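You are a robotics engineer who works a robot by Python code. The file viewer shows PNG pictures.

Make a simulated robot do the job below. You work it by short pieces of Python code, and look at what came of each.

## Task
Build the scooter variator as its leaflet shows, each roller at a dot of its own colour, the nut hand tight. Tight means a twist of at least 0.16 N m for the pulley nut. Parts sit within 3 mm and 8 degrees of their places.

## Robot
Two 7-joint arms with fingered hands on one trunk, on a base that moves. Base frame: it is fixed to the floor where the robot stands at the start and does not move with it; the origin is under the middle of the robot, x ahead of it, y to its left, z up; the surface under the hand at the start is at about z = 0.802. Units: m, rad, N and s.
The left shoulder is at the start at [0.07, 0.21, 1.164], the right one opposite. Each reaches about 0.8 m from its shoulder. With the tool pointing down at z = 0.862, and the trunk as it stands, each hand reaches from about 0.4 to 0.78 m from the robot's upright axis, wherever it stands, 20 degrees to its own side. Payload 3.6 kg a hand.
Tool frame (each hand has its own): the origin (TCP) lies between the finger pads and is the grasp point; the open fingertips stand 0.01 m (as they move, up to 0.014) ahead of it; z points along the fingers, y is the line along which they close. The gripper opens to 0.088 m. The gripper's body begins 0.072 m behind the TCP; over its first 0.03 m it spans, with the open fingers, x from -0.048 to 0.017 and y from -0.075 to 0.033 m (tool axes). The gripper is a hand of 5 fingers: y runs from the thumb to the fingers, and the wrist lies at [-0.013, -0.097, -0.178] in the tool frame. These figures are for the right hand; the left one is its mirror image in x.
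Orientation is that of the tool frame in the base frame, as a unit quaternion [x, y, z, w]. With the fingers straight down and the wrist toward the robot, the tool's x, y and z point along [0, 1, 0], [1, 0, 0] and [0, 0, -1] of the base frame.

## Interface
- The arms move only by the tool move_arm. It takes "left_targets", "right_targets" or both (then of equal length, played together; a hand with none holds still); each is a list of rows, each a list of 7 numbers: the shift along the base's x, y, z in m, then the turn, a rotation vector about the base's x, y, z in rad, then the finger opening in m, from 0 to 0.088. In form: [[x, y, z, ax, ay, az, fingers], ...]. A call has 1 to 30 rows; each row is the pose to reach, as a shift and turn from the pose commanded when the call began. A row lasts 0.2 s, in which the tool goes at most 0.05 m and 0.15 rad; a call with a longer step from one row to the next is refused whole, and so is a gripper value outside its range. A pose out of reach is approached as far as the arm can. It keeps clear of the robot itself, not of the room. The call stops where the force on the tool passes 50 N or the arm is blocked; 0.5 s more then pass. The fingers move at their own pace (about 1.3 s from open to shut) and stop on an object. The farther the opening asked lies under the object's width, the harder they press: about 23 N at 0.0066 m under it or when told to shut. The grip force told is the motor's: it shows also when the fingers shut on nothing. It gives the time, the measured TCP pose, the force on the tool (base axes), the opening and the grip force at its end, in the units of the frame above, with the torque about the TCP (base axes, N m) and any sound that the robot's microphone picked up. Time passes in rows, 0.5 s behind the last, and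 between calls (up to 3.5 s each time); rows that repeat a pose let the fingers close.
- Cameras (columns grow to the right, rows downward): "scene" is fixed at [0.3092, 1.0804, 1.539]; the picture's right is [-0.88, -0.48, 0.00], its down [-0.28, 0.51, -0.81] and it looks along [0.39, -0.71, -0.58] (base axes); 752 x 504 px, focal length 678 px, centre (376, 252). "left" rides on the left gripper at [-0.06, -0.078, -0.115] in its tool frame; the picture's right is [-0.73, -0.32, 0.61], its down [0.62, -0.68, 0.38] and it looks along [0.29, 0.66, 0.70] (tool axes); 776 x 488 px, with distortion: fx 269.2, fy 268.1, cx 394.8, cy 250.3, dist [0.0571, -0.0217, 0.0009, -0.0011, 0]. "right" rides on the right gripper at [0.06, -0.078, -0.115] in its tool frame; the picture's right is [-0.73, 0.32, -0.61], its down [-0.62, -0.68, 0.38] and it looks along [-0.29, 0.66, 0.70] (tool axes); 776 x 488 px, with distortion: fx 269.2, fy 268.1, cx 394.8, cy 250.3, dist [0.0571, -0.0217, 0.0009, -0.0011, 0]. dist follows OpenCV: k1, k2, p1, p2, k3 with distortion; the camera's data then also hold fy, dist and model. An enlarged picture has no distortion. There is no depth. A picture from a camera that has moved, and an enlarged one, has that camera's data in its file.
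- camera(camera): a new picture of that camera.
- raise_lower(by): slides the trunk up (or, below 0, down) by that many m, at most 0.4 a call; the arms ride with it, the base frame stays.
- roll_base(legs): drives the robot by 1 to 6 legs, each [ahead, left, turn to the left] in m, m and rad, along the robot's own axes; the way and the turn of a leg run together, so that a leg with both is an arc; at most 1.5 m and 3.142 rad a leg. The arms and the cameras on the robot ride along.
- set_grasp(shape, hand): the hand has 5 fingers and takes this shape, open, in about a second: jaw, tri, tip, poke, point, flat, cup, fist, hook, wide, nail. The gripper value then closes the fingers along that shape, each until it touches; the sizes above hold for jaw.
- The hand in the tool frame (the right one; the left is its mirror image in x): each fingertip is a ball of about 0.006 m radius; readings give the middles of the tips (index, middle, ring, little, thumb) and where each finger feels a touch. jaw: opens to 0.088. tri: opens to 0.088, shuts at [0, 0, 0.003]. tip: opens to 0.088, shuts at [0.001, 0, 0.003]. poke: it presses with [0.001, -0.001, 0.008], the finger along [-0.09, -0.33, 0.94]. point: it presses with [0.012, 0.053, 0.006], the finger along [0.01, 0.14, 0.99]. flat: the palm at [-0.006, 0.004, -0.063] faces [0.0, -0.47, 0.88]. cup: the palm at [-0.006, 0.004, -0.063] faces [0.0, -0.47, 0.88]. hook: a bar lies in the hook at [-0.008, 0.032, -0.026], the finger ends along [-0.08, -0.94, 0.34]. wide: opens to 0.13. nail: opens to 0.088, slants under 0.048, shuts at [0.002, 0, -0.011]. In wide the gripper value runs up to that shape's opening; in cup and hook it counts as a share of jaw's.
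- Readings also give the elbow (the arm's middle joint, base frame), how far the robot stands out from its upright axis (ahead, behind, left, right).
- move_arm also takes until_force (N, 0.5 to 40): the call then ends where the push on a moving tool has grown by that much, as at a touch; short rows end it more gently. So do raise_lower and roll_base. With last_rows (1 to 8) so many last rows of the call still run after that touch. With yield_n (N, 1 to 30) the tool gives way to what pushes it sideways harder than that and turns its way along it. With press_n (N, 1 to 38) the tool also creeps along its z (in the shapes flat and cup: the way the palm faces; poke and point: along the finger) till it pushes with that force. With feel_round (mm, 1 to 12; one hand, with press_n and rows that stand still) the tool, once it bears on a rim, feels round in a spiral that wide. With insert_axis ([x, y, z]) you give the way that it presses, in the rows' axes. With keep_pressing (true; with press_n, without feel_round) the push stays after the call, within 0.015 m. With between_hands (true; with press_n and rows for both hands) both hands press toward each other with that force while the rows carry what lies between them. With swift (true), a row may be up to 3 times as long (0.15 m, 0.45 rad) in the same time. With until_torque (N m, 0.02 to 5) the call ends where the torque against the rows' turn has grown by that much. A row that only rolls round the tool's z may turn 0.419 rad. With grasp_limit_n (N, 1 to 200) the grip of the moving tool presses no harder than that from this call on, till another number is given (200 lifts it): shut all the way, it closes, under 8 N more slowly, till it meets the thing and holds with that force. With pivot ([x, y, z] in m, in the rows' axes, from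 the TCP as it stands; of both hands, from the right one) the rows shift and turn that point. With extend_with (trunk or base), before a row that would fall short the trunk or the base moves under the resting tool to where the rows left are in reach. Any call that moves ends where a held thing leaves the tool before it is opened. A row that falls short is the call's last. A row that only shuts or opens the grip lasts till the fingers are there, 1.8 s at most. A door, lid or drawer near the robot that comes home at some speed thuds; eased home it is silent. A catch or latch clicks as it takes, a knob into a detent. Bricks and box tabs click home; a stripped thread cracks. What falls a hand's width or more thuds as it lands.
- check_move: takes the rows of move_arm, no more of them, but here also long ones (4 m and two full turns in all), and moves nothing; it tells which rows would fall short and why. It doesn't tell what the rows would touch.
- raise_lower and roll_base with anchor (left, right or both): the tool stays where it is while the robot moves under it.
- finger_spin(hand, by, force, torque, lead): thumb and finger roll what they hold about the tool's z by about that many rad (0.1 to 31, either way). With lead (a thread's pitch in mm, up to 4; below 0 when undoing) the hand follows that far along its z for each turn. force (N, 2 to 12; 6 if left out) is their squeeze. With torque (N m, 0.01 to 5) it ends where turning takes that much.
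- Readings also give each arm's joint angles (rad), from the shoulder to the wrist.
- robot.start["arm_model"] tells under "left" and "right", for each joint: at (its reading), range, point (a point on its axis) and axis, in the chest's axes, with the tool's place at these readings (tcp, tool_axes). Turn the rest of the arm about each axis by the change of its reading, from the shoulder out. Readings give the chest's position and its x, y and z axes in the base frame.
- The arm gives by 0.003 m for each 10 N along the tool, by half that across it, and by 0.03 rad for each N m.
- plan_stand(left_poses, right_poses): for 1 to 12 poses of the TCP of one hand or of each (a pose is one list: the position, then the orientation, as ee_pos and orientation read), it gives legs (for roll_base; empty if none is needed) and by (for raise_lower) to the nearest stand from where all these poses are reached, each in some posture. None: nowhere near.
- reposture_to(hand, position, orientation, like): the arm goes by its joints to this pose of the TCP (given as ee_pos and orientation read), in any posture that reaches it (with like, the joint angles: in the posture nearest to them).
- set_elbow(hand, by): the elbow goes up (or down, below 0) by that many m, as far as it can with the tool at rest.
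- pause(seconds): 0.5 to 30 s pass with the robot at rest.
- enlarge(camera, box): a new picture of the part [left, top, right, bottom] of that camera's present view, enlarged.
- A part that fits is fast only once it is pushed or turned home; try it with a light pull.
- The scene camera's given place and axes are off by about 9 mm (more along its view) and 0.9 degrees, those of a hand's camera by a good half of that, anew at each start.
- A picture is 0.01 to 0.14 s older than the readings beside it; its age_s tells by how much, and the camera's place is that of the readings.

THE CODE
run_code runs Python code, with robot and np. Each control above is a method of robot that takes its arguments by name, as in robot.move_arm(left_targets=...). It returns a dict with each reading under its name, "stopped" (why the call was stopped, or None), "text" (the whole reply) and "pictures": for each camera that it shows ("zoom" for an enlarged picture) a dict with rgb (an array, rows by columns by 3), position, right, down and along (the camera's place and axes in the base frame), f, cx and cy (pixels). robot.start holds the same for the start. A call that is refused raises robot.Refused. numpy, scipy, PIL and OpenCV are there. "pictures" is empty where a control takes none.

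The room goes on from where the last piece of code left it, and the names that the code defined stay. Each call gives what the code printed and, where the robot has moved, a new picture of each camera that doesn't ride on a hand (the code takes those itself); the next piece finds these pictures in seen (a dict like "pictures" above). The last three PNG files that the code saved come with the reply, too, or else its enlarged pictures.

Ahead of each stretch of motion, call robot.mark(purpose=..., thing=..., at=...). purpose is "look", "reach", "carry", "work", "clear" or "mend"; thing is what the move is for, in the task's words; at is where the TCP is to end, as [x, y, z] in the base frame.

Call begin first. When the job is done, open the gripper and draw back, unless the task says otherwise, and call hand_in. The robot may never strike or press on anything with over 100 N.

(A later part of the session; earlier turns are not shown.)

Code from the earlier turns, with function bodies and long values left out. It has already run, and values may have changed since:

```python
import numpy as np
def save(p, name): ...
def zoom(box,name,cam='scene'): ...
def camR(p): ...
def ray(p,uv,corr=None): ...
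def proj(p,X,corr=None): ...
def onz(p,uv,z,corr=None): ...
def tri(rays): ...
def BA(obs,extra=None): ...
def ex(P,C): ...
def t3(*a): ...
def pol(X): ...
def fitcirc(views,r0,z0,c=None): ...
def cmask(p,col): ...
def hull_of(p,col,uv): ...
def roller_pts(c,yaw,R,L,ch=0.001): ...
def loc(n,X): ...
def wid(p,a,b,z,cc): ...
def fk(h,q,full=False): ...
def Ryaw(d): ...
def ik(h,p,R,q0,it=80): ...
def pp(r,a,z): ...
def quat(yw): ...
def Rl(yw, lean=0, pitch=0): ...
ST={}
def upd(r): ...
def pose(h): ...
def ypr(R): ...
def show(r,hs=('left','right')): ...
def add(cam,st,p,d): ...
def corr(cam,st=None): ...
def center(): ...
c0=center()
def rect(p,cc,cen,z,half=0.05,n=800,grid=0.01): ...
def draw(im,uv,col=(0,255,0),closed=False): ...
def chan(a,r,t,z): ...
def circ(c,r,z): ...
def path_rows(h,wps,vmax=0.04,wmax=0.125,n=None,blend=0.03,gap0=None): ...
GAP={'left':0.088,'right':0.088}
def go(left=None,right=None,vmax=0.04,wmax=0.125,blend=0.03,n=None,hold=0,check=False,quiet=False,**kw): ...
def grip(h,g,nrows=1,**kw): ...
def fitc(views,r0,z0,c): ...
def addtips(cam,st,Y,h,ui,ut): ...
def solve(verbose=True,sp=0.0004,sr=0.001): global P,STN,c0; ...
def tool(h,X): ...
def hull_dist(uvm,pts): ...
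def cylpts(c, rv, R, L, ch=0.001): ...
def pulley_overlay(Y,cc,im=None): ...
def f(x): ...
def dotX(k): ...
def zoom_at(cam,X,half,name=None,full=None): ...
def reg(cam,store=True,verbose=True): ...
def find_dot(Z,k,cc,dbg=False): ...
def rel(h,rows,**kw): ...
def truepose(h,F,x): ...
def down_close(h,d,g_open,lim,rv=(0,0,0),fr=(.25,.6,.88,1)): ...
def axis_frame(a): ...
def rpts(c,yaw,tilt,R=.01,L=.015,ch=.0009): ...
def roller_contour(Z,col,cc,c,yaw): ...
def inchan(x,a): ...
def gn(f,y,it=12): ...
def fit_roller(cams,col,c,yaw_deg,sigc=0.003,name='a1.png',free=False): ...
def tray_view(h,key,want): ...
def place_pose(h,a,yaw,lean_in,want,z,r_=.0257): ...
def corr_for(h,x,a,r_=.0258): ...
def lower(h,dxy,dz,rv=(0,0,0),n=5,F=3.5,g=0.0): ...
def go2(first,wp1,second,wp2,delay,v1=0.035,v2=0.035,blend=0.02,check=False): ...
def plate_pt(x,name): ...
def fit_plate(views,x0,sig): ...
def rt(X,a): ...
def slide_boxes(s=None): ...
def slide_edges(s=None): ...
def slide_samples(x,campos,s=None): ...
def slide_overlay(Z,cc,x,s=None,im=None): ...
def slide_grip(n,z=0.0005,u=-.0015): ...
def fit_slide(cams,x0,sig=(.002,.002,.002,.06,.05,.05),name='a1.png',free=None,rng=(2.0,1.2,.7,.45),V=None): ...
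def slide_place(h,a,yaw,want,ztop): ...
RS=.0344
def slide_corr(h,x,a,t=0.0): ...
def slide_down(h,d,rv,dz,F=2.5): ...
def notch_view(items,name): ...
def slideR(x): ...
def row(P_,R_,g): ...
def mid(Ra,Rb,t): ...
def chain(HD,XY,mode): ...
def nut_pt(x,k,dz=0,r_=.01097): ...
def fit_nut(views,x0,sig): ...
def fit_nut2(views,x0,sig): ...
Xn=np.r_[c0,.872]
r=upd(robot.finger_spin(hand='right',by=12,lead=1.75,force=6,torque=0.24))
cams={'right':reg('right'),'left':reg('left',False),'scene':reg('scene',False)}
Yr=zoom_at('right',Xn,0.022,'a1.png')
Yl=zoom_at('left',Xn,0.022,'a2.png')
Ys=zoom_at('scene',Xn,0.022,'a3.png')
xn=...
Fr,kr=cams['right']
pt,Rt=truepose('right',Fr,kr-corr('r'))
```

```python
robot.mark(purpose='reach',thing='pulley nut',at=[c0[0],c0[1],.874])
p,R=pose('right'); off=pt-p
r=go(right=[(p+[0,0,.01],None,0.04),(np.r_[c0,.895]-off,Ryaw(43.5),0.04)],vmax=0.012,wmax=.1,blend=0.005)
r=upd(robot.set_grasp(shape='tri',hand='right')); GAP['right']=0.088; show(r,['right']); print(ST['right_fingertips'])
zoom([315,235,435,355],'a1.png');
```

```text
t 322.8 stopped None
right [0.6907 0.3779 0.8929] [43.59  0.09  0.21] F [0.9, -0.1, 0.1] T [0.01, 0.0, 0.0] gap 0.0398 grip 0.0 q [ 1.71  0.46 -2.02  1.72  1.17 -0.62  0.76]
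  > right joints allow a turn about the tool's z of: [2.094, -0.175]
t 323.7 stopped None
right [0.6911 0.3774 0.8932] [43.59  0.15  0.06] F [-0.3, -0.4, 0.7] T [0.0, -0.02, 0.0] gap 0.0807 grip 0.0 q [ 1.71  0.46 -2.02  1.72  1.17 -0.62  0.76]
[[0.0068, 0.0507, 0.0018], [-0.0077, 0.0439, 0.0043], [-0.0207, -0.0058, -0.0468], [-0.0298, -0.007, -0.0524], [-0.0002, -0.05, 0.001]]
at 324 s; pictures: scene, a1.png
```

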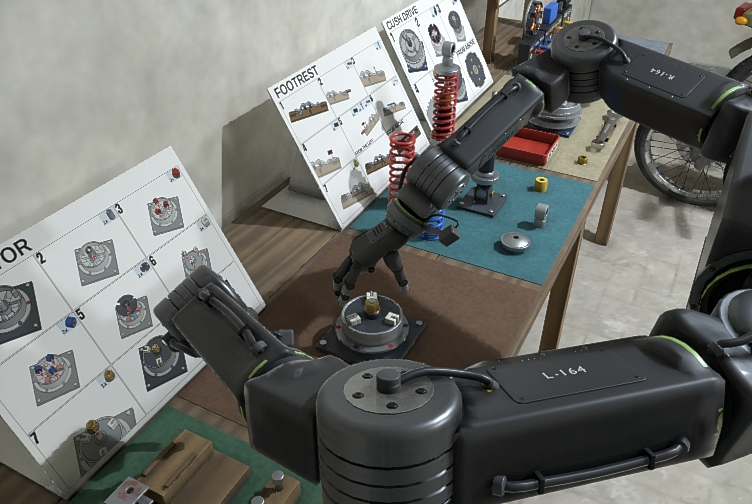

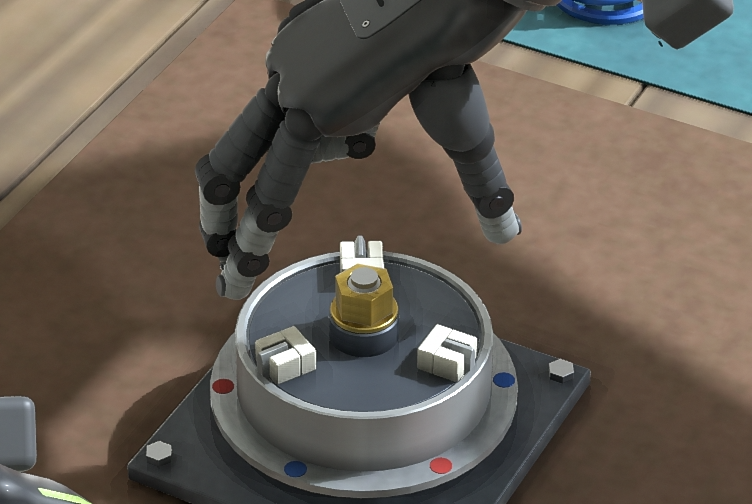

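```python
Fr,kr=reg('right'); pt,Rt=truepose('right',Fr,kr-corr('r')); print(pt)
d=np.r_[c0,.8737]+Rt@[.0008,.0003,0]-pt; print(d)
rows=[[d[0]*.5,d[1]*.5,-.001,0,0,0,.06],[d[0],d[1],-.003,0,0,0,.04],[d[0],d[1],-.007,0,0,0,.032],[d[0],d[1],-.012,0,0,0,.032],[d[0],d[1],d[2]+.002,0,0,0,.032],[*d,0,0,0,.032],[*d,0,0,0,.032]]+[[*d,0,0,0,0]]*4
r=rel('right',rows,grasp_limit_n=30); print(ST['right_fingertips']); print([l for l in r['text'].split('\n') if 'mean' in l])
cams={'right':reg('right'),'left':reg('left',False),'scene':reg('scene',False)}
Yr=zoom_at('right',Xn,0.025,'a1.png');Yl=zoom_at('left',Xn,0.025,'a2.png');Ys=zoom_at('scene',Xn,0.025,'a3.png')
```

```text
right r124 ['dR1', 'dB2'] [ 1.5 -0.  -0.8 -0.2  0.4  0.2] res mm 0.1
[0.6917 0.3767 0.8947]
[ 0.0007 -0.0002 -0.021 ]
t 327.9 stopped None
right [0.6912 0.3776 0.8711] [43.84  0.3   0.12] F [-2.0, 2.2, 0.1] T [0.04, -0.08, 0.09] gap 0.0108 grip 23.2 q [ 1.66  0.45 -2.03  1.7   1.11 -0.6   0.78]
  > left_mean force: [0.1, 0.0, -0.13]
  > right_mean force: [-0.44, 1.03, 0.31]
  > right_touch: [[0.006, 0.0037, 0.003], [-0.0064, 0.0105, 0.0041], -, -, [0.0005, -0.0089, 0.0021]]
  > right joints allow a turn about the tool's z of: [2.094, -0.175]
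[[0.0092, 0.0067, 0.0017], [-0.0064, 0.0131, 0.0037], [-0.0215, -0.0047, -0.0539], [-0.0312, -0.0055, -0.0593], [-0.0006, -0.0124, 0.0013]]
['left_mean force: [0.1, 0.0, -0.13]', 'right_mean force: [-0.44, 1.03, 0.31]']
right r125 ['dR1', 'dB2'] [-0.   0.2 -0.1 -0.2  0.1  0.3] res mm 0.06
left l126 ['dR0', 'dB1', 'dR1'] [ 1.1 -0.3 -0.7  0.7  0.6  0.7] res mm 0.06
scene s ['dR0', 'dB1', 'dR1', 'dB2'] [ 0.  -0.1 -0.7  0.1 -0.   0.3] res mm 0.15
at 328 s; pictures: scene, a1.png, a2.png, a3.png
```

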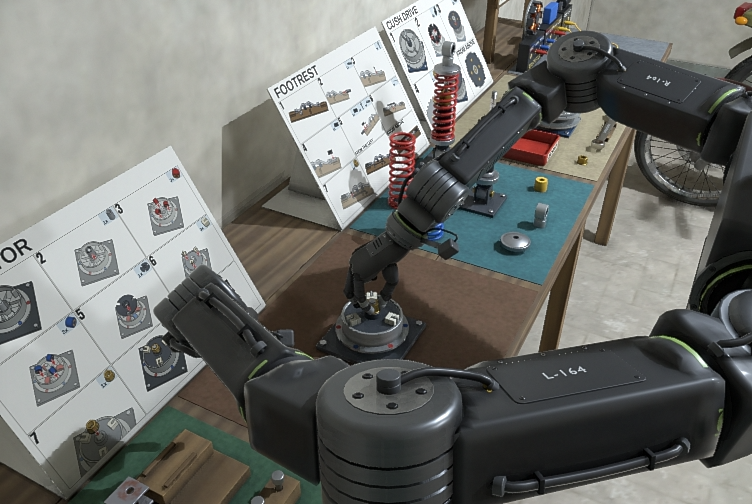

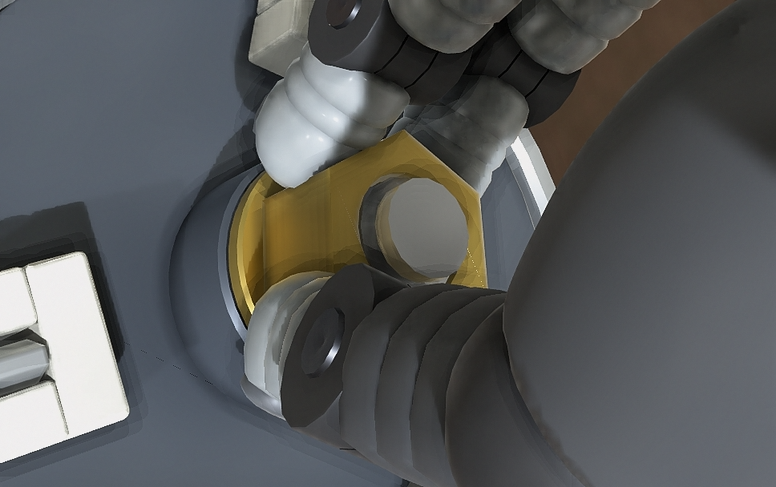

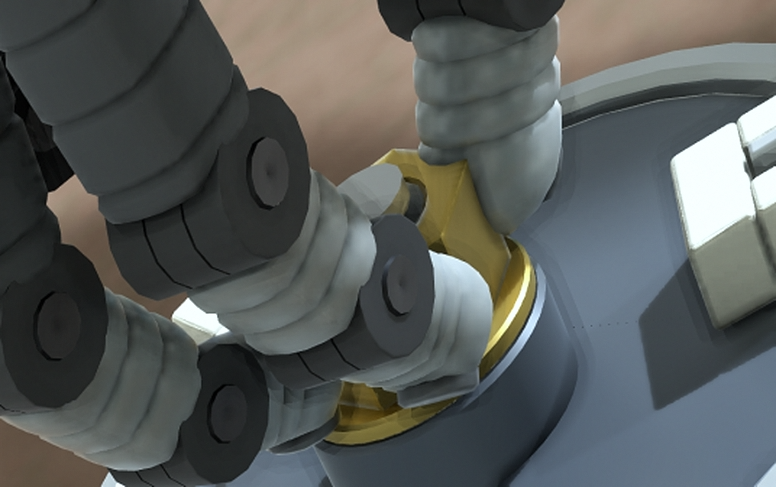

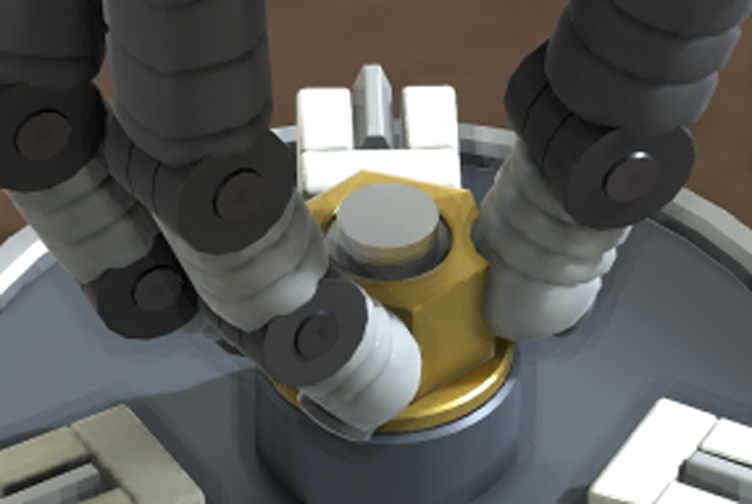

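```python
robot.mark(purpose='work',thing='pulley nut',at=[c0[0],c0[1],.873])
Fr,kr=cams['right']; pt,Rt=truepose('right',Fr,kr-corr('r')); pv=np.r_[c0-pt[:2],0]; print(pv)
rows=[[0,0,0,0,0,-a,0] for a in np.arange(1,17)*.03]
r=rel('right',rows,until_torque=0.15,pivot=pv.tolist()); print(ST['right_fingertips'])
Ys=zoom_at('scene',Xn,0.025,'a3.png'); Yr=zoom_at('right',Xn,0.025,'a1.png')
```

```text
[ 0.0016 -0.0017  0.    ]
t 331.2 stopped stopped in row 11 (right hand): the torque grew by the amount asked; the commanded pose is now the measured one
right [0.6899 0.3811 0.8734] [28.66  0.1  -0.06] F [-0.1, 5.4, -1.0] T [0.03, -0.07, 0.18] gap 0.0094 grip 23.1 q [ 1.63  0.43 -1.98  1.75  0.9  -0.82  1.18]
  > right_touch: [[0.0028, 0.0045, 0.0036], [-0.0089, 0.0111, 0.0043], -, -, [-0.0031, -0.0095, 0.0017]]
  > right joints allow a turn about the tool's z of: [1.92, -0.349]
  > stopped in row 11 (right hand): the torque grew by the amount asked; the commanded pose is now the measured one
[[0.0061, 0.0051, 0.0026], [-0.0086, 0.013, 0.0029], [-0.0211, -0.0035, -0.0547], [-0.0312, -0.0052, -0.0589], [-0.0028, -0.0129, 0.001]]
at 331 s; pictures: scene, a3.png, a1.png
```

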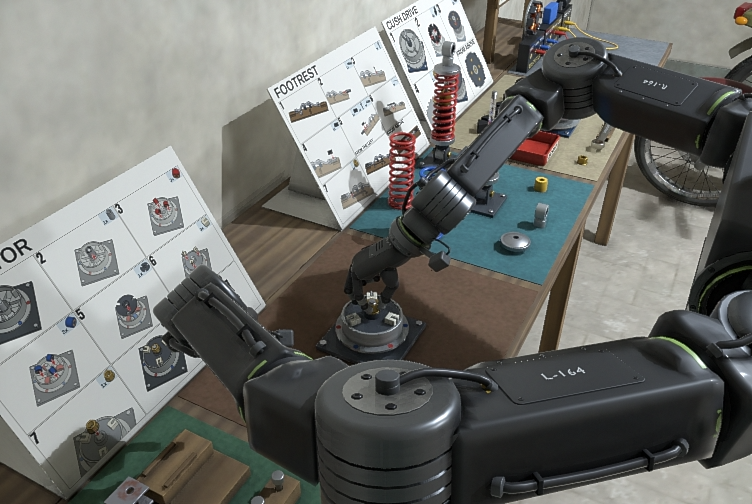

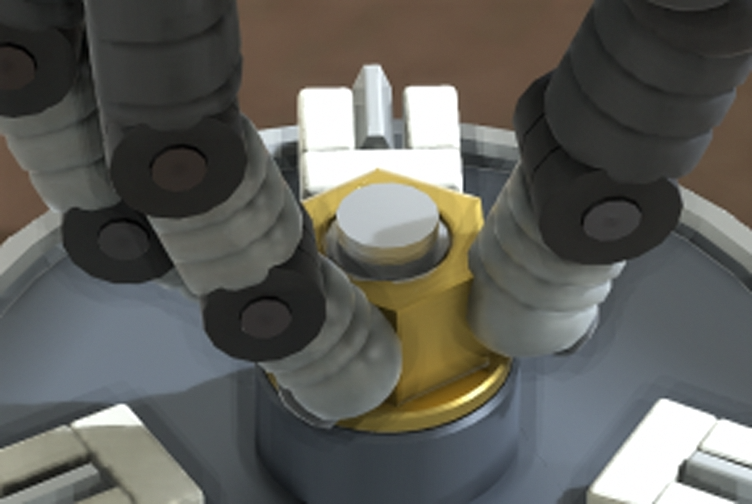

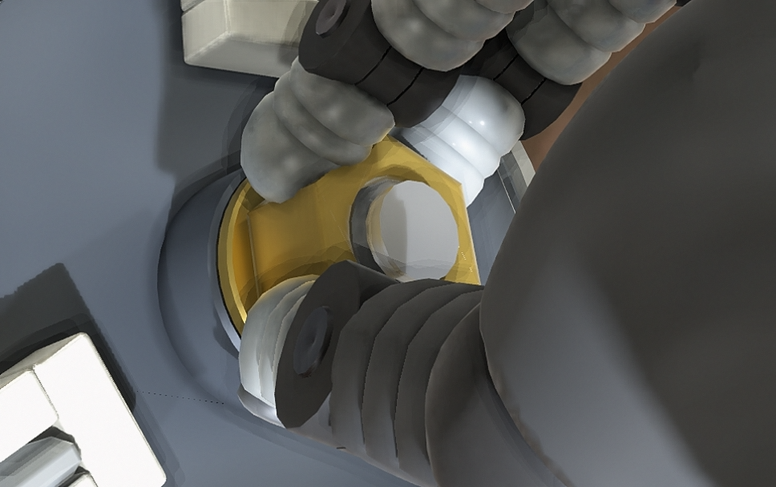

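```python
def twist(n=3):
    Fr,kr=reg('right',False,False); pt,Rt=truepose('right',Fr,kr-corr('r')); rr=pt[:2]-c0; out=[]
    for i in range(n):
        if i: upd(robot.pause(seconds=0.5))
        F=np.array(ST['right_force']);T=np.array(ST['right_ft_torque']); out.append(T[2]+rr[0]*F[1]-rr[1]*F[0])
    print('offset',np.round(rr*1000,1),'F',F,'twist',np.round(out,3),'mean',np.mean(out)); return rr
Fr,kr=reg('right',False); pt,Rt=truepose('right',Fr,kr-corr('r')); pv=np.r_[c0-pt[:2],0]; print(pv)
rows=[[0,0,0,0,0,-a,0] for a in np.arange(1,6)*.03]
r=rel('right',rows,until_torque=0.14,pivot=pv.tolist()); print(ST['right_fingertips'])
twist(3)
Ys=zoom_at('scene',Xn,0.025,'a3.png'); Yr=zoom_at('right',Xn,0.025,'a1.png')
```

```text
right r128 ['dR1', 'dB2'] [ 0.7 -0.1 -0.5 -0.1  0.2  0.1] res mm 0.05
[ 0.0027 -0.0051  0.    ]
t 332.6 stopped None
right [0.6897 0.3813 0.872 ] [19.95  0.41 -0.01] F [-2.8, 1.3, 0.2] T [0.02, -0.03, 0.16] gap 0.0088 grip 23.0 q [ 1.61  0.4  -1.95  1.76  0.84 -0.94  1.34]
  > right_touch: [[0.0042, 0.0027, 0.0013], [-0.0054, 0.0107, 0.0039], -, -, [-0.0035, -0.0101, 0.0016]]
  > right joints allow a turn about the tool's z of: [1.745, -0.524]
[[0.0071, 0.0045, 0.0023], [-0.0054, 0.0125, 0.0032], [-0.0211, -0.0035, -0.0547], [-0.0312, -0.0052, -0.0589], [-0.0038, -0.0135, 0.0022]]
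offset [-4.5  5.9] F [ 9.1  5.6 -3.2] twist [0.171 0.218 0.041] mean 0.1429278453593751
at 334 s; pictures: scene, a3.png, a1.png
```

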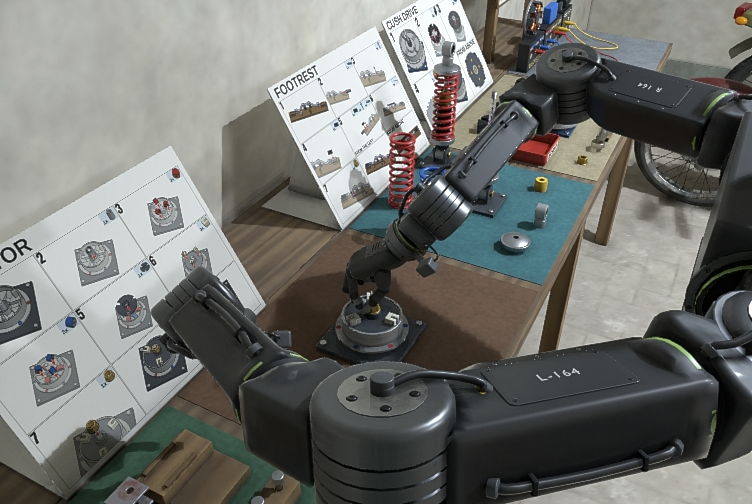

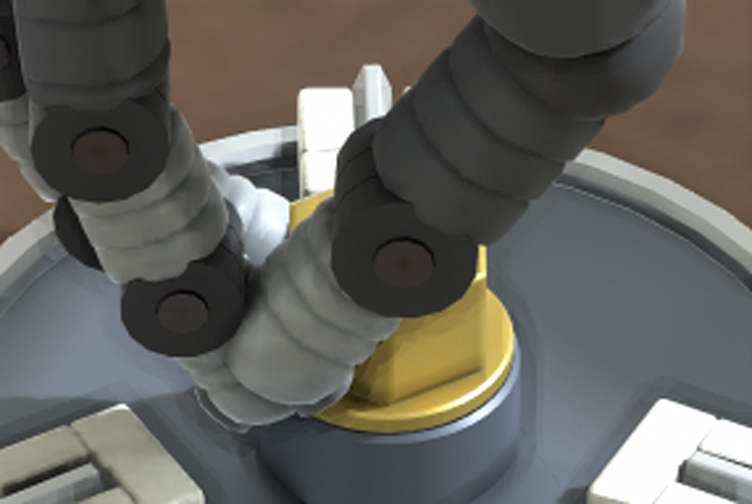

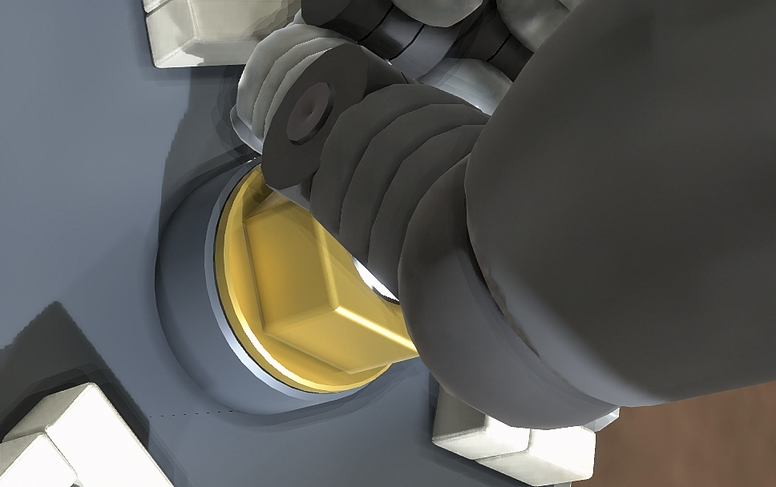

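```python
print(ST['right_fingertips'],ST['right_force'])
robot.mark(purpose='mend',thing='pulley nut',at=[c0[0],c0[1],.874])
r=grip('right',0.036)
cams={'right':reg('right'),'left':reg('left',False),'scene':reg('scene',False)}
Fr,kr=cams['right']; pt,Rt=truepose('right',Fr,kr-corr('r')); print(pt,(np.r_[c0,.8755]-pt)@Rt*1000)
Yr=zoom_at('right',Xn,0.025,'a1.png');Yl=zoom_at('left',Xn,0.025,'a2.png');Ys=zoom_at('scene',Xn,0.025,'a3.png')
```

```text
[[0.0071, 0.0052, 0.003], [-0.0083, 0.0095, 0.0012], [-0.0211, -0.0035, -0.0547], [-0.0312, -0.0052, -0.0589], [0.0104, 0.0017, -0.0041]] [9.1, 5.6, -3.2]
t 335.9 stopped None
right [0.6943 0.3806 0.8726] [19.95  0.16  0.03] F [-0.5, -0.1, 0.4] T [0.03, 0.0, -0.01] gap 0.0365 grip 0.1 q [ 1.61  0.4  -1.95  1.74  0.85 -0.94  1.34]
  > left_mean force: [0.08, -0.11, -0.22]
  > right_mean force: [2.36, 2.32, 0.21]
  > right joints allow a turn about the tool's z of: [1.745, -0.524]
  tips [[0.007, 0.0236, 0.0045], [-0.0079, 0.0245, 0.0023], [-0.022, -0.0057, -0.0463], [-0.0304, -0.0076, -0.0521], [0.0001, -0.0245, 0.0025]]
right r130 ['dB1', 'dR1', 'dB2'] [ 0.5 -0.4 -1.1 -0.2  0.4  0.8] res mm 0.09
left l131 ['dR0', 'dB1', 'dR1'] [ 1.  -0.4 -0.9  0.7  0.6  0.7] res mm 0.07
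scene s ['dR0', 'dB1', 'dR1', 'dB2'] [ 0.  -0.1 -0.7  0.1 -0.   0.3] res mm 0.15
[0.6939 0.3806 0.8739] [-4.2094 -2.8104 -1.6365]
at 336 s; pictures: scene, a1.png, a2.png, a3.png
```

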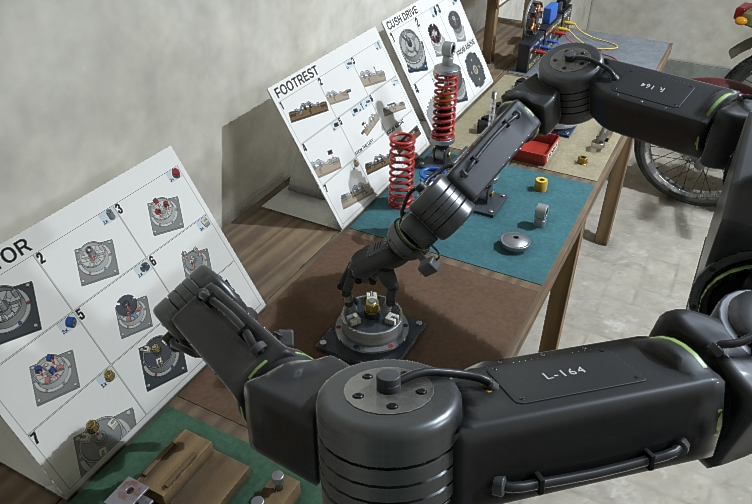

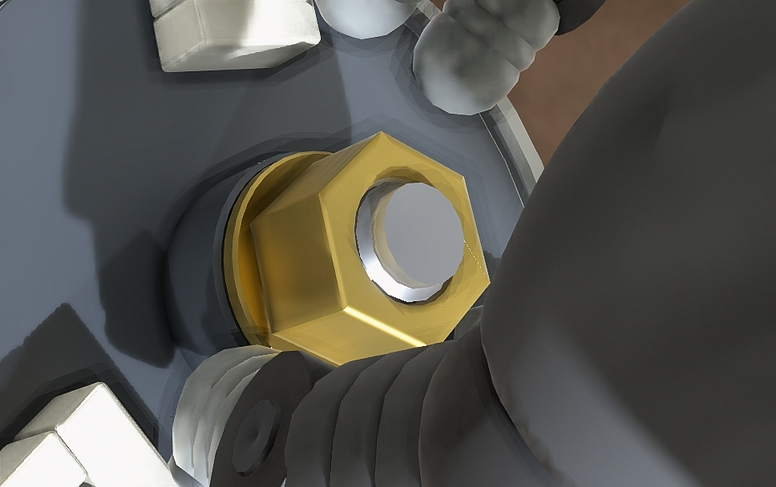

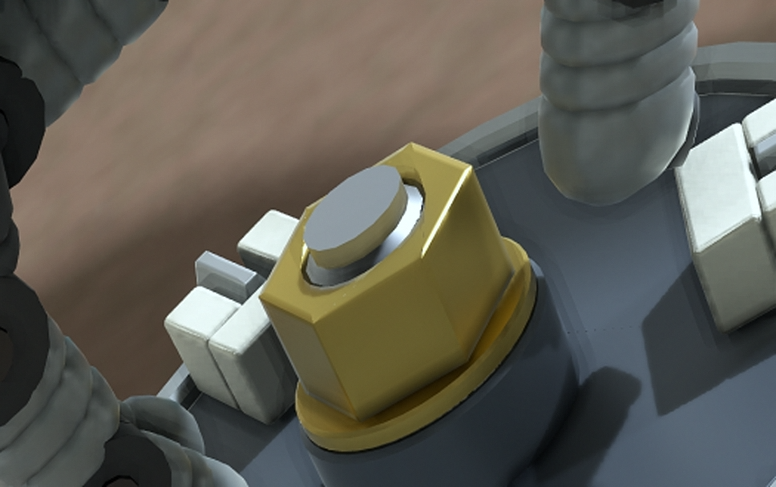

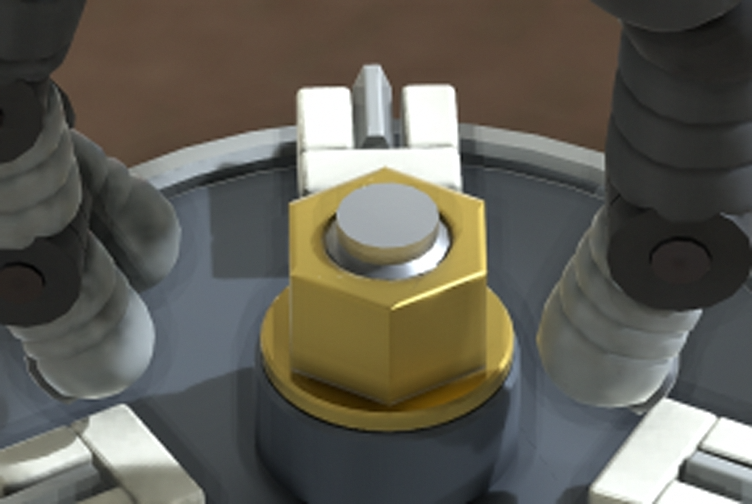

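```python
xn=fit_nut2([(Yr,cams['right'][1],[(382,131),(463,177),(489,281),(344,307),(320,194)],[(251,224),(271,333)]),
 (Yl,cams['left'][1],[(411,142),(472,166),(422,257),(314,322),(260,295)],[(357,419),(467,363)]),
 (Ys,cams['scene'][1],[(385,166),(485,201),(487,273),(390,309),(289,276),(288,203)],[(390,403),(485,367),(291,371)])],[*c0,.8755,np.radians(0),0,0],[.001,.001,.003,.15,.01,.01])
Rn=Ryaw(np.degrees(xn[3])+30+5); tp=np.r_[c0,.8735]-Rn@[.0007,-.0005,0]; p,R=pose('right')
robot.mark(purpose='work',thing='pulley nut',at=tp.tolist())
r=go(right=[(tp-(pt-p),Rn,0.03)],n=4)
Fr,kr=reg('right'); pt,Rt=truepose('right',Fr,kr-corr('r')); print('nut in tool',(np.r_[c0,.8755]-pt)@Rt*1000,ST['right_fingertips'])
```

```text
res [-1.  0. -0. -0. -0.  3. -2.  4. -3. -0. -2. -1. -0.  1.  1. -1.  0. -1.  0.  1. -0.  1. -1.  1.  4.  2.  0. -3. -1. -1. -2. -1. -1. -1. -1.  0.  0.
 -2. -0. -1. -2.  1. -0. -1. -2. -3.] [[1, 0, 5, 3, 2], [2, 3], [4, 3, 2, 1, 0], [1, 2], [5, 4, 3, 2, 1, 0], [2, 3, 1]]
nut [0.6926 0.3759 0.8755] [-0.   0.1  0. ] -0.01189185636205224
t 337.1 stopped None
right [0.6912 0.3762 0.8727] [34.46  0.15 -0.21] F [0.2, 0.6, 0.7] T [0.02, -0.03, 0.01] gap 0.0299 grip 0.0 q [ 1.63  0.46 -1.98  1.74  0.96 -0.74  1.02]
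  > right joints allow a turn about the tool's z of: [1.92, -0.349]
right r133 ['dR1', 'dB2'] [ 0.3  0.5  0.2 -0.3  0.3  0.3] res mm 0.08
nut in tool [-0.6578  1.1058 -2.9275] [[0.0075, 0.0206, 0.0025], [-0.0082, 0.0211, 0.0035], [-0.0206, -0.0059, -0.0461], [-0.0304, -0.0076, -0.0521], [0.0001, -0.0212, 0.0026]]
at 337 s; pictures: scene, 1343_zoom.png, 1344_zoom.png, 1345_zoom.png
```

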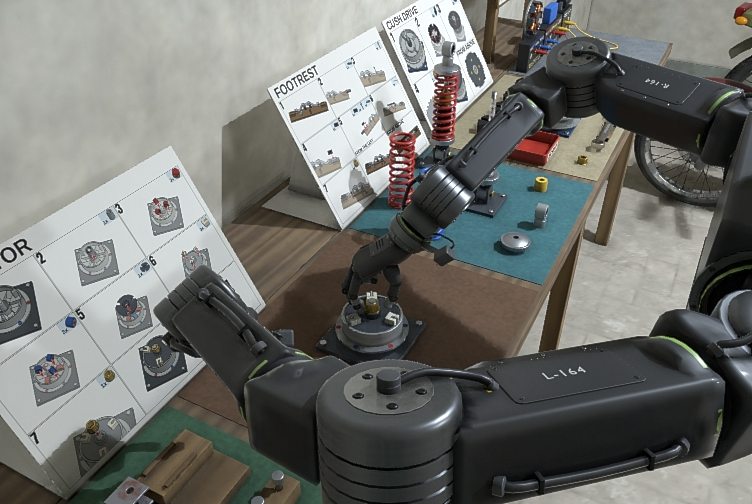

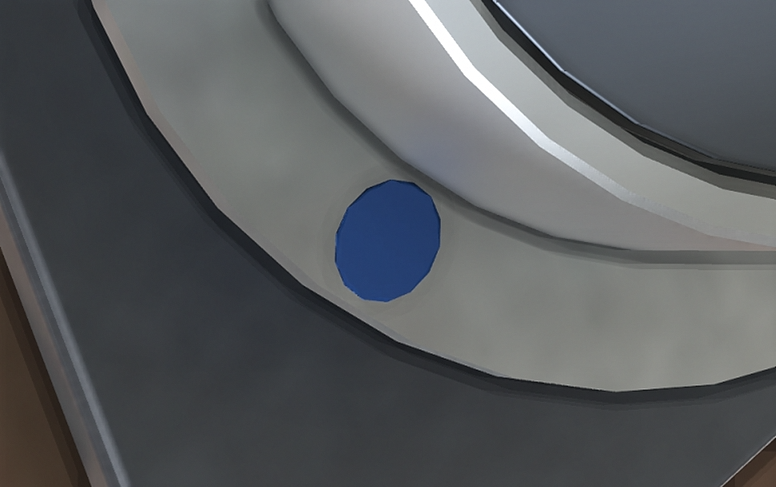

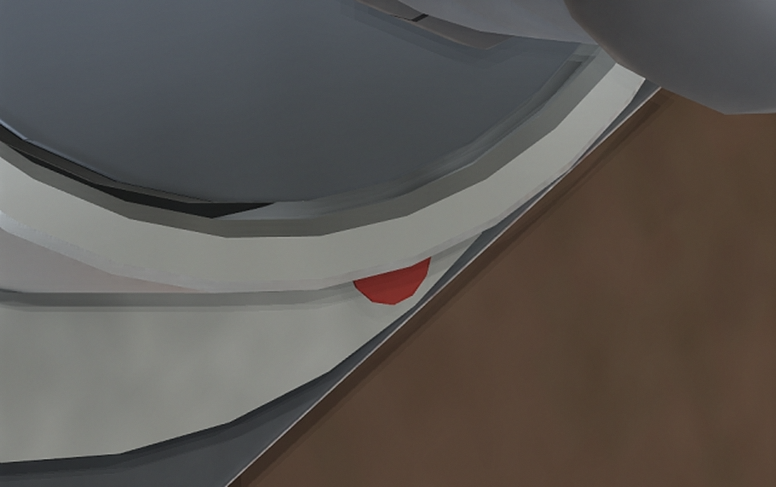

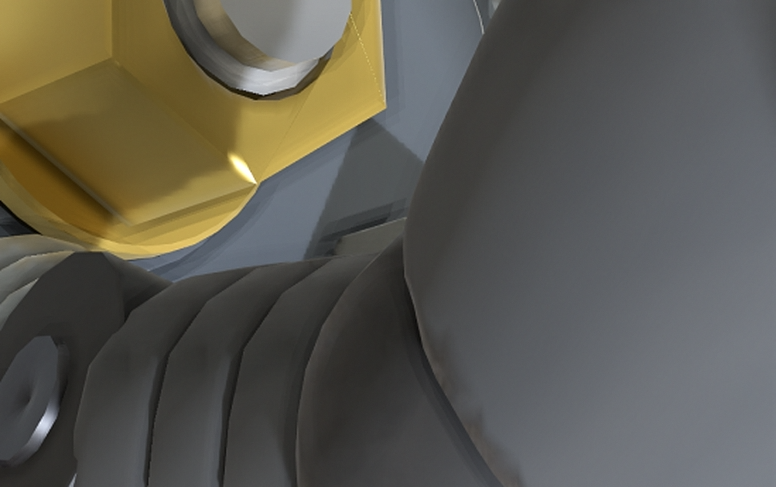

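```python
d=Rt@np.array([-.0014,.0013,-.0006])
r=rel('right',[[*d,0,0,0,.025]]+[[*d,0,0,0,0]]*4); print(ST['right_fingertips'])
Fr,kr=reg('right'); pt,Rt=truepose('right',Fr,kr-corr('r')); print('nut in tool',(np.r_[c0,.8755]-pt)@Rt*1000)
Yr=zoom_at('right',Xn,0.025,'a1.png'); Ys=zoom_at('scene',Xn,0.025,'a3.png')
```

```text
t 338.8 stopped None
right [0.6928 0.3738 0.8714] [34.21  0.2  -0.11] F [2.7, -1.5, -0.6] T [0.02, -0.06, -0.1] gap 0.0154 grip 22.9 q [ 1.63  0.46 -1.98  1.73  0.96 -0.74  1.02]
  > left_mean force: [0.15, -0.17, 0.17]
  > right_mean force: [1.46, -0.04, 0.24]
  > right_touch: [[0.0073, 0.0111, 0.0032], [-0.0042, 0.0122, 0.0075], -, -, [-0.0004, -0.008, 0.0021]]
  > right joints allow a turn about the tool's z of: [1.92, -0.349]
[[0.0073, 0.0144, 0.003], [-0.0067, 0.0143, 0.0033], [-0.0197, -0.0065, -0.0515], [-0.0307, -0.0065, -0.056], [0.0013, -0.0117, 0.0019]]
right r134 ['dR1', 'dB2'] [ 0.3  0.3 -0.2 -0.2  0.2  0.2] res mm 0.05
nut in tool [ 1.9368  1.2456 -3.8984]
at 339 s; pictures: scene, a1.png, a3.png
```

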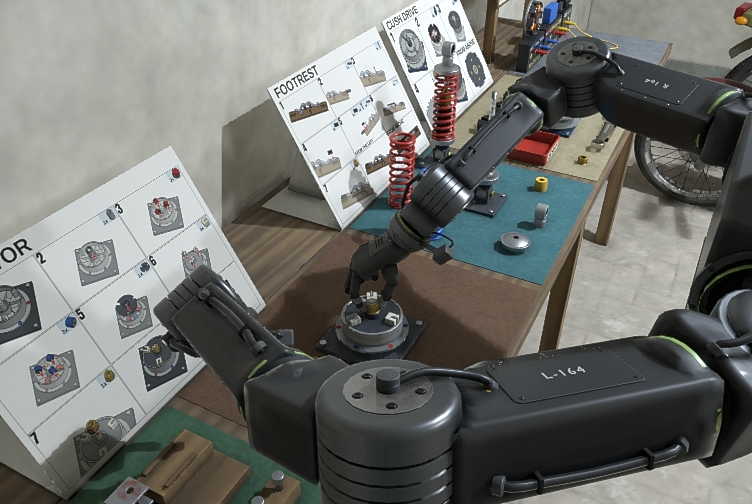

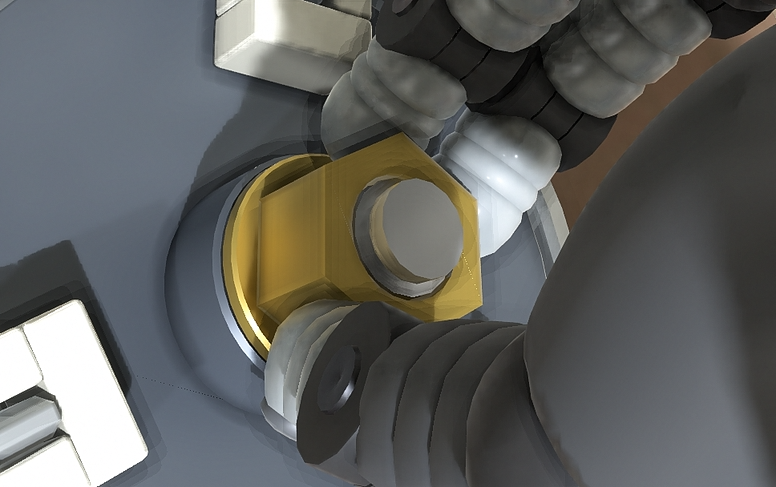

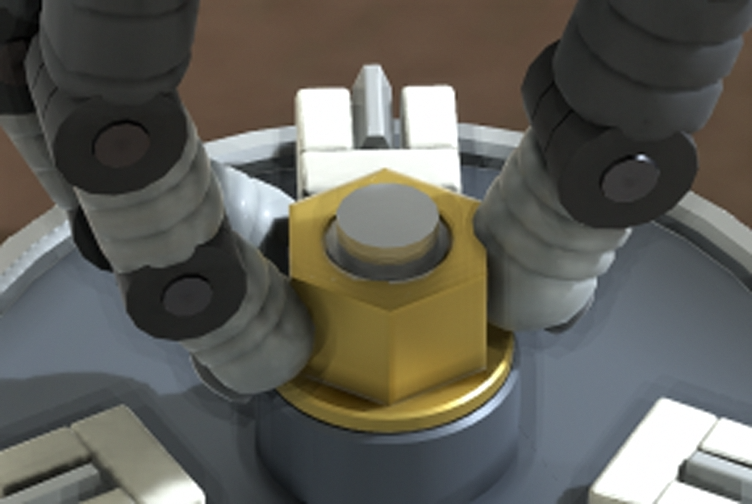

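```python
pv=np.r_[c0-pt[:2],0]
rows=[[0,0,0,0,0,-a,0] for a in np.arange(1,14)*.03]
r=rel('right',rows,until_torque=0.34,pivot=pv.tolist()); print(ST['right_fingertips'])
twist(1)
Ys=zoom_at('scene',Xn,0.025,'a3.png'); Yr=zoom_at('right',Xn,0.025,'a1.png')
```

```text
t 342.0 stopped None
right [0.691  0.3715 0.8721] [12.09  0.18 -0.14] F [0.3, -8.8, 0.3] T [-0.04, -0.06, 0.07] gap 0.0131 grip 23.4 q [ 1.58  0.4  -1.93  1.76  0.81 -1.05  1.46]
  > right_touch: [[0.007, 0.011, 0.0031], [-0.0053, 0.0063, 0.0059], -, -, [0.0003, -0.0068, 0.0008]]
  > right joints allow a turn about the tool's z of: [1.571, -0.698]
[[0.0082, 0.0129, 0.0034], [-0.008, 0.0082, 0.0017], [-0.0217, -0.0042, -0.0551], [-0.031, -0.0049, -0.059], [-0.0003, -0.0096, 0.0007]]
offset [-2.6 -4.5] F [ 0.3 -8.8  0.3] twist [0.094] mean 0.09441587777330647
at 342 s; pictures: scene, a3.png, a1.png
```

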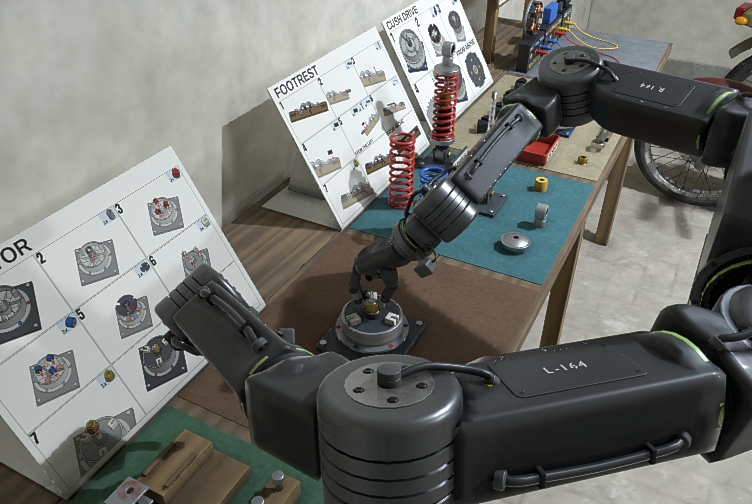

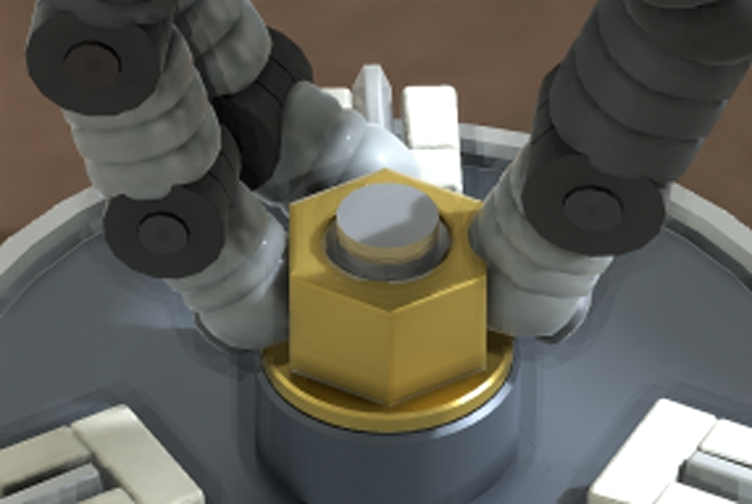

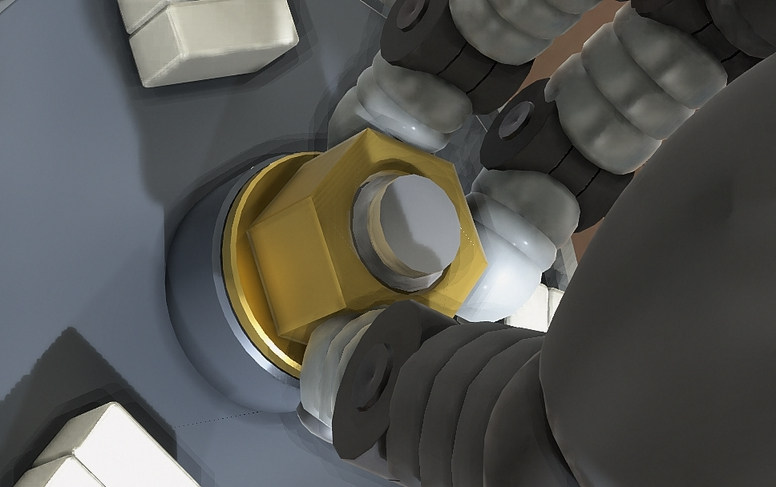

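```python
robot.mark(purpose='mend',thing='pulley nut',at=[c0[0],c0[1],.873])
r=grip('right',0.036)
Fr,kr=reg('right'); pt,Rt=truepose('right',Fr,kr-corr('r')); p,R=pose('right'); off=pt-p
r=go(right=[(p+[0,0,.01],None,0.036),(np.r_[c0,.895]-off,Ryaw(24),0.036)],vmax=0.012,wmax=.1,blend=0.005)
r=upd(robot.set_grasp(shape='tip',hand='right')); GAP['right']=0.088; show(r,['right']); print(ST['right_fingertips'])
cams={'right':reg('right'),'left':reg('left',False),'scene':reg('scene',False)}
Yr=zoom_at('right',Xn,0.025,'a1.png');Yl=zoom_at('left',Xn,0.025,'a2.png');Ys=zoom_at('scene',Xn,0.025,'a3.png')
```

```text
t 345.0 stopped None
right [0.6912 0.3714 0.8725] [12.09  0.11 -0.23] F [0.0, -0.1, -0.3] T [0.01, -0.01, -0.01] gap 0.0359 grip 0.1 q [ 1.58  0.4  -1.93  1.76  0.81 -1.05  1.46]
  > left_mean force: [0.15, 0.04, 0.09]
  > right_mean force: [-0.16, -0.34, 0.03]
  > right joints allow a turn about the tool's z of: [1.571, -0.698]
  tips [[0.0069, 0.0234, 0.0022], [-0.0081, 0.0237, 0.0038], [-0.0209, -0.0058, -0.0456], [-0.0302, -0.0067, -0.0529], [-0.0006, -0.0245, 0.0038]]
right r136 ['dB1', 'dR1', 'dB2'] [ 0.5  0.3 -1.4 -0.4  0.3  0.5] res mm 0.06
t 346.8 stopped None
right [0.6941 0.3793 0.8939] [24.24 -0.29  0.19] F [0.0, 0.7, -0.1] T [0.0, -0.01, 0.0] gap 0.0359 grip 0.1 q [ 1.62  0.44 -1.91  1.76  0.92 -0.91  1.2 ]
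  > right joints allow a turn about the tool's z of: [1.745, -0.524]
t 347.7 stopped None
right [0.6942 0.3796 0.8941] [24.24 -0.29  0.19] F [0.4, -0.1, 0.1] T [0.02, 0.02, 0.01] gap 0.083 grip 0.0 q [ 1.62  0.44 -1.91  1.75  0.92 -0.91  1.2 ]
[[0.0013, 0.0491, 0.0028], [-0.0067, -0.0033, -0.0381], [-0.0209, -0.0058, -0.0456], [-0.0302, -0.0062, -0.0525], [-0.0004, -0.0495, 0.0017]]
right r137 ['dB1', 'dR1', 'dB2'] [-0.2 -1.  -0.   0.1  0.2  0.8] res mm 0.07
left l138 ['dR0', 'dB1', 'dR1'] [ 1.1 -0.3 -0.9  0.7  0.7  0.7] res mm 0.07
scene s ['dR0', 'dB1', 'dR1', 'dB2'] [ 0.  -0.1 -0.8  0.1 -0.   0.3] res mm 0.15
at 348 s; pictures: scene, a1.png, a2.png, a3.png
```

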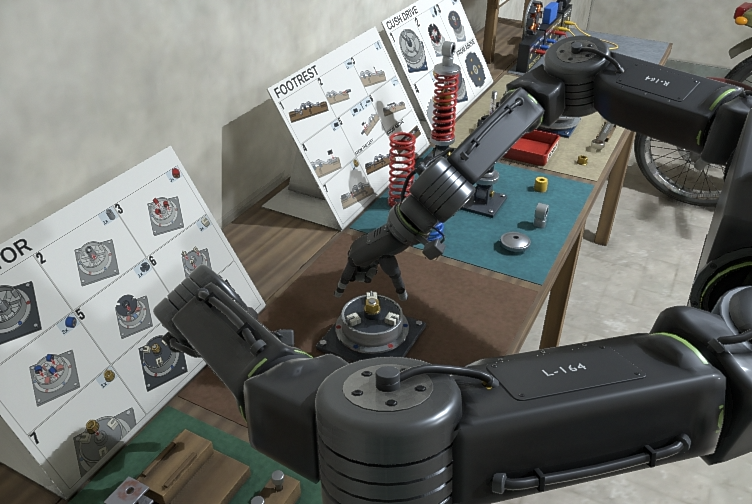

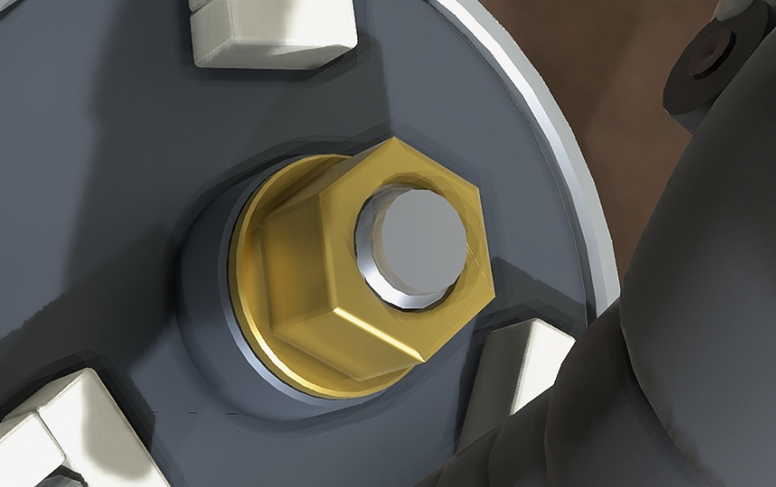

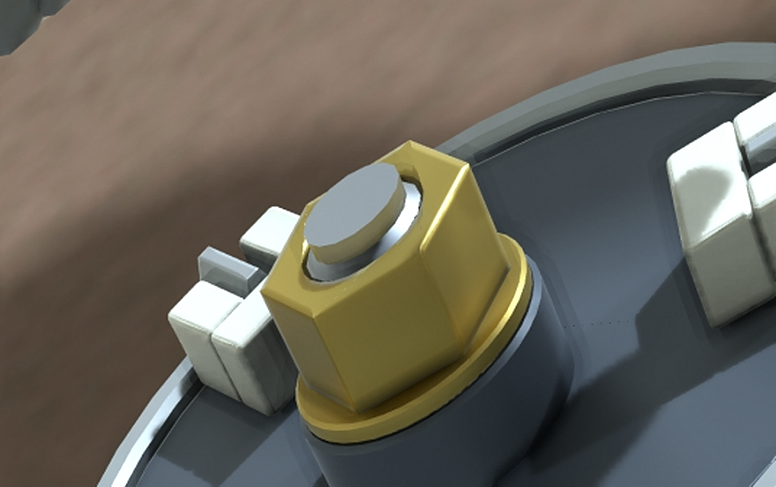

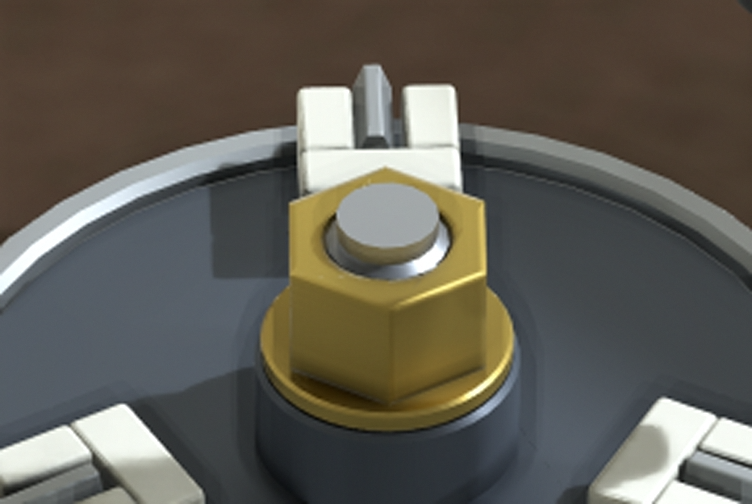

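```python
Fr,kr=reg('right',False)
pt,Rt=truepose('right',Fr,kr-corr('r'))
print(pt,ypr(Rt)); print(pose('right')[0], ypr(pose('right')[1]))
print(ST['right_fingertips'], ST['right_shape'], ST['right_force'], ST['right_ft_torque'])
print(ST["right joints allow a turn about the tool's z of"])
save(Fr,'r_full.png') if True else None
Z=zoom_at('right',Xn,0.03,'r_nut.png')
Z=zoom_at('scene',Xn,0.025,'s_nut.png')
```

```text
right r140 ['dB1', 'dR1', 'dB2'] [-0.2 -1.  -0.   0.1  0.2  0.8] res mm 0.07
[0.6944 0.3805 0.8944] [24.21 -0.28  0.22]
[0.6942 0.3796 0.8941] [24.24 -0.29  0.19]
[[0.0013, 0.0491, 0.0028], [-0.0067, -0.0033, -0.0381], [-0.0209, -0.0058, -0.0456], [-0.0302, -0.0062, -0.0525], [-0.0004, -0.0495, 0.0017]] tip [0.4, -0.1, 0.1] [0.02, 0.02, 0.01]
[1.745, -0.524]
at 348 s; pictures: r_full.png, r_nut.png, s_nut.png
```

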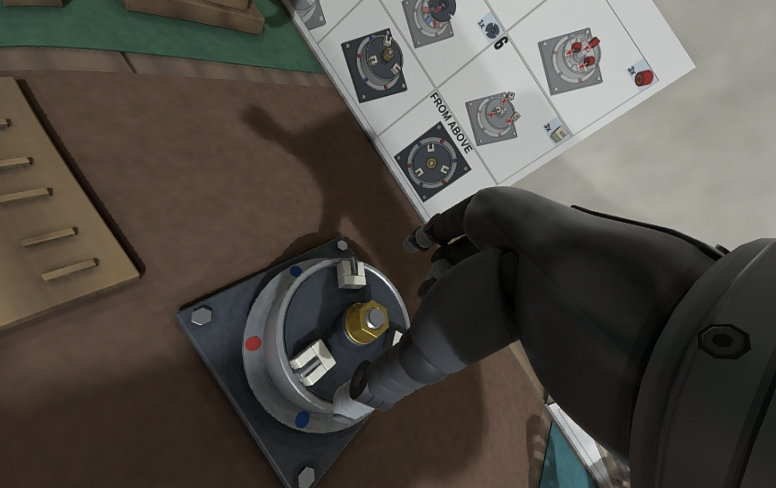

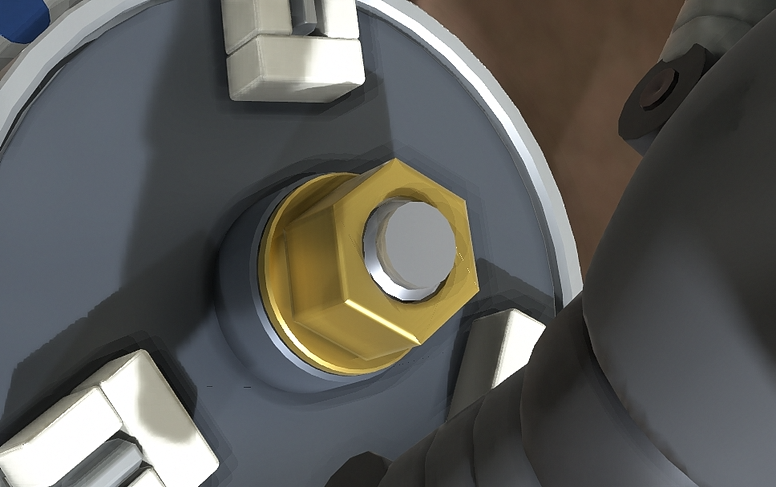

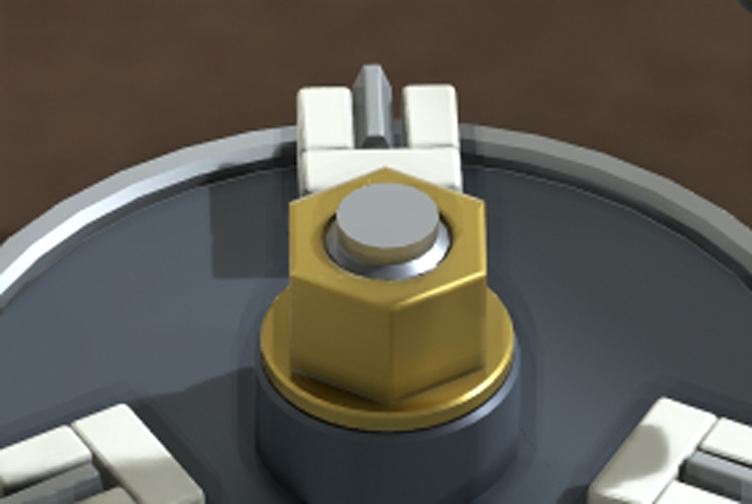

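```python
p,R=pose('right')
d=np.array([c0[0],c0[1],0.8735])-pt
tgt=p+d
robot.mark(purpose='reach',thing='pulley nut',at=tgt.tolist())
go(right=[(p+np.array([d[0],d[1],-0.008]),Ryaw(24),0.045),(tgt,Ryaw(24),0.03)],vmax=0.007,blend=0.004,n=5)
Fr,kr=reg('right',False)
pt,Rt=truepose('right',Fr,kr-corr('r'))
print(pt,ypr(Rt),'nut in tool',np.round(Rt.T@(np.array(Xn)-pt)*1000,1),ST['right_fingertips'])
Z=zoom_at('right',Xn,0.03,'r_nut.png')
Z=zoom_at('scene',Xn,0.03,'s_nut.png')
```

```text
t 349.3 stopped None
right [0.6919 0.3737 0.8735] [24.24 -0.29  0.19] F [0.0, -0.8, 0.2] T [0.02, -0.01, -0.02] gap 0.0293 grip 0.1 q [ 1.6   0.44 -1.95  1.75  0.88 -0.88  1.24]
  > right joints allow a turn about the tool's z of: [1.745, -0.524]
right r141 ['dR1', 'dB2'] [-0.2  0.2 -0.3 -0.4  0.   0.5] res mm 0.08
[0.6915 0.3736 0.8735] [24.21 -0.3   0.2 ] nut in tool [1.3 2.  1.5] [[0.0, 0.0201, 0.0039], [-0.0072, -0.0021, -0.0389], [-0.0205, -0.0058, -0.0467], [-0.0302, -0.0062, -0.0525], [-0.0001, -0.0223, 0.0032]]
at 349 s; pictures: scene, r_nut.png, s_nut.png
```

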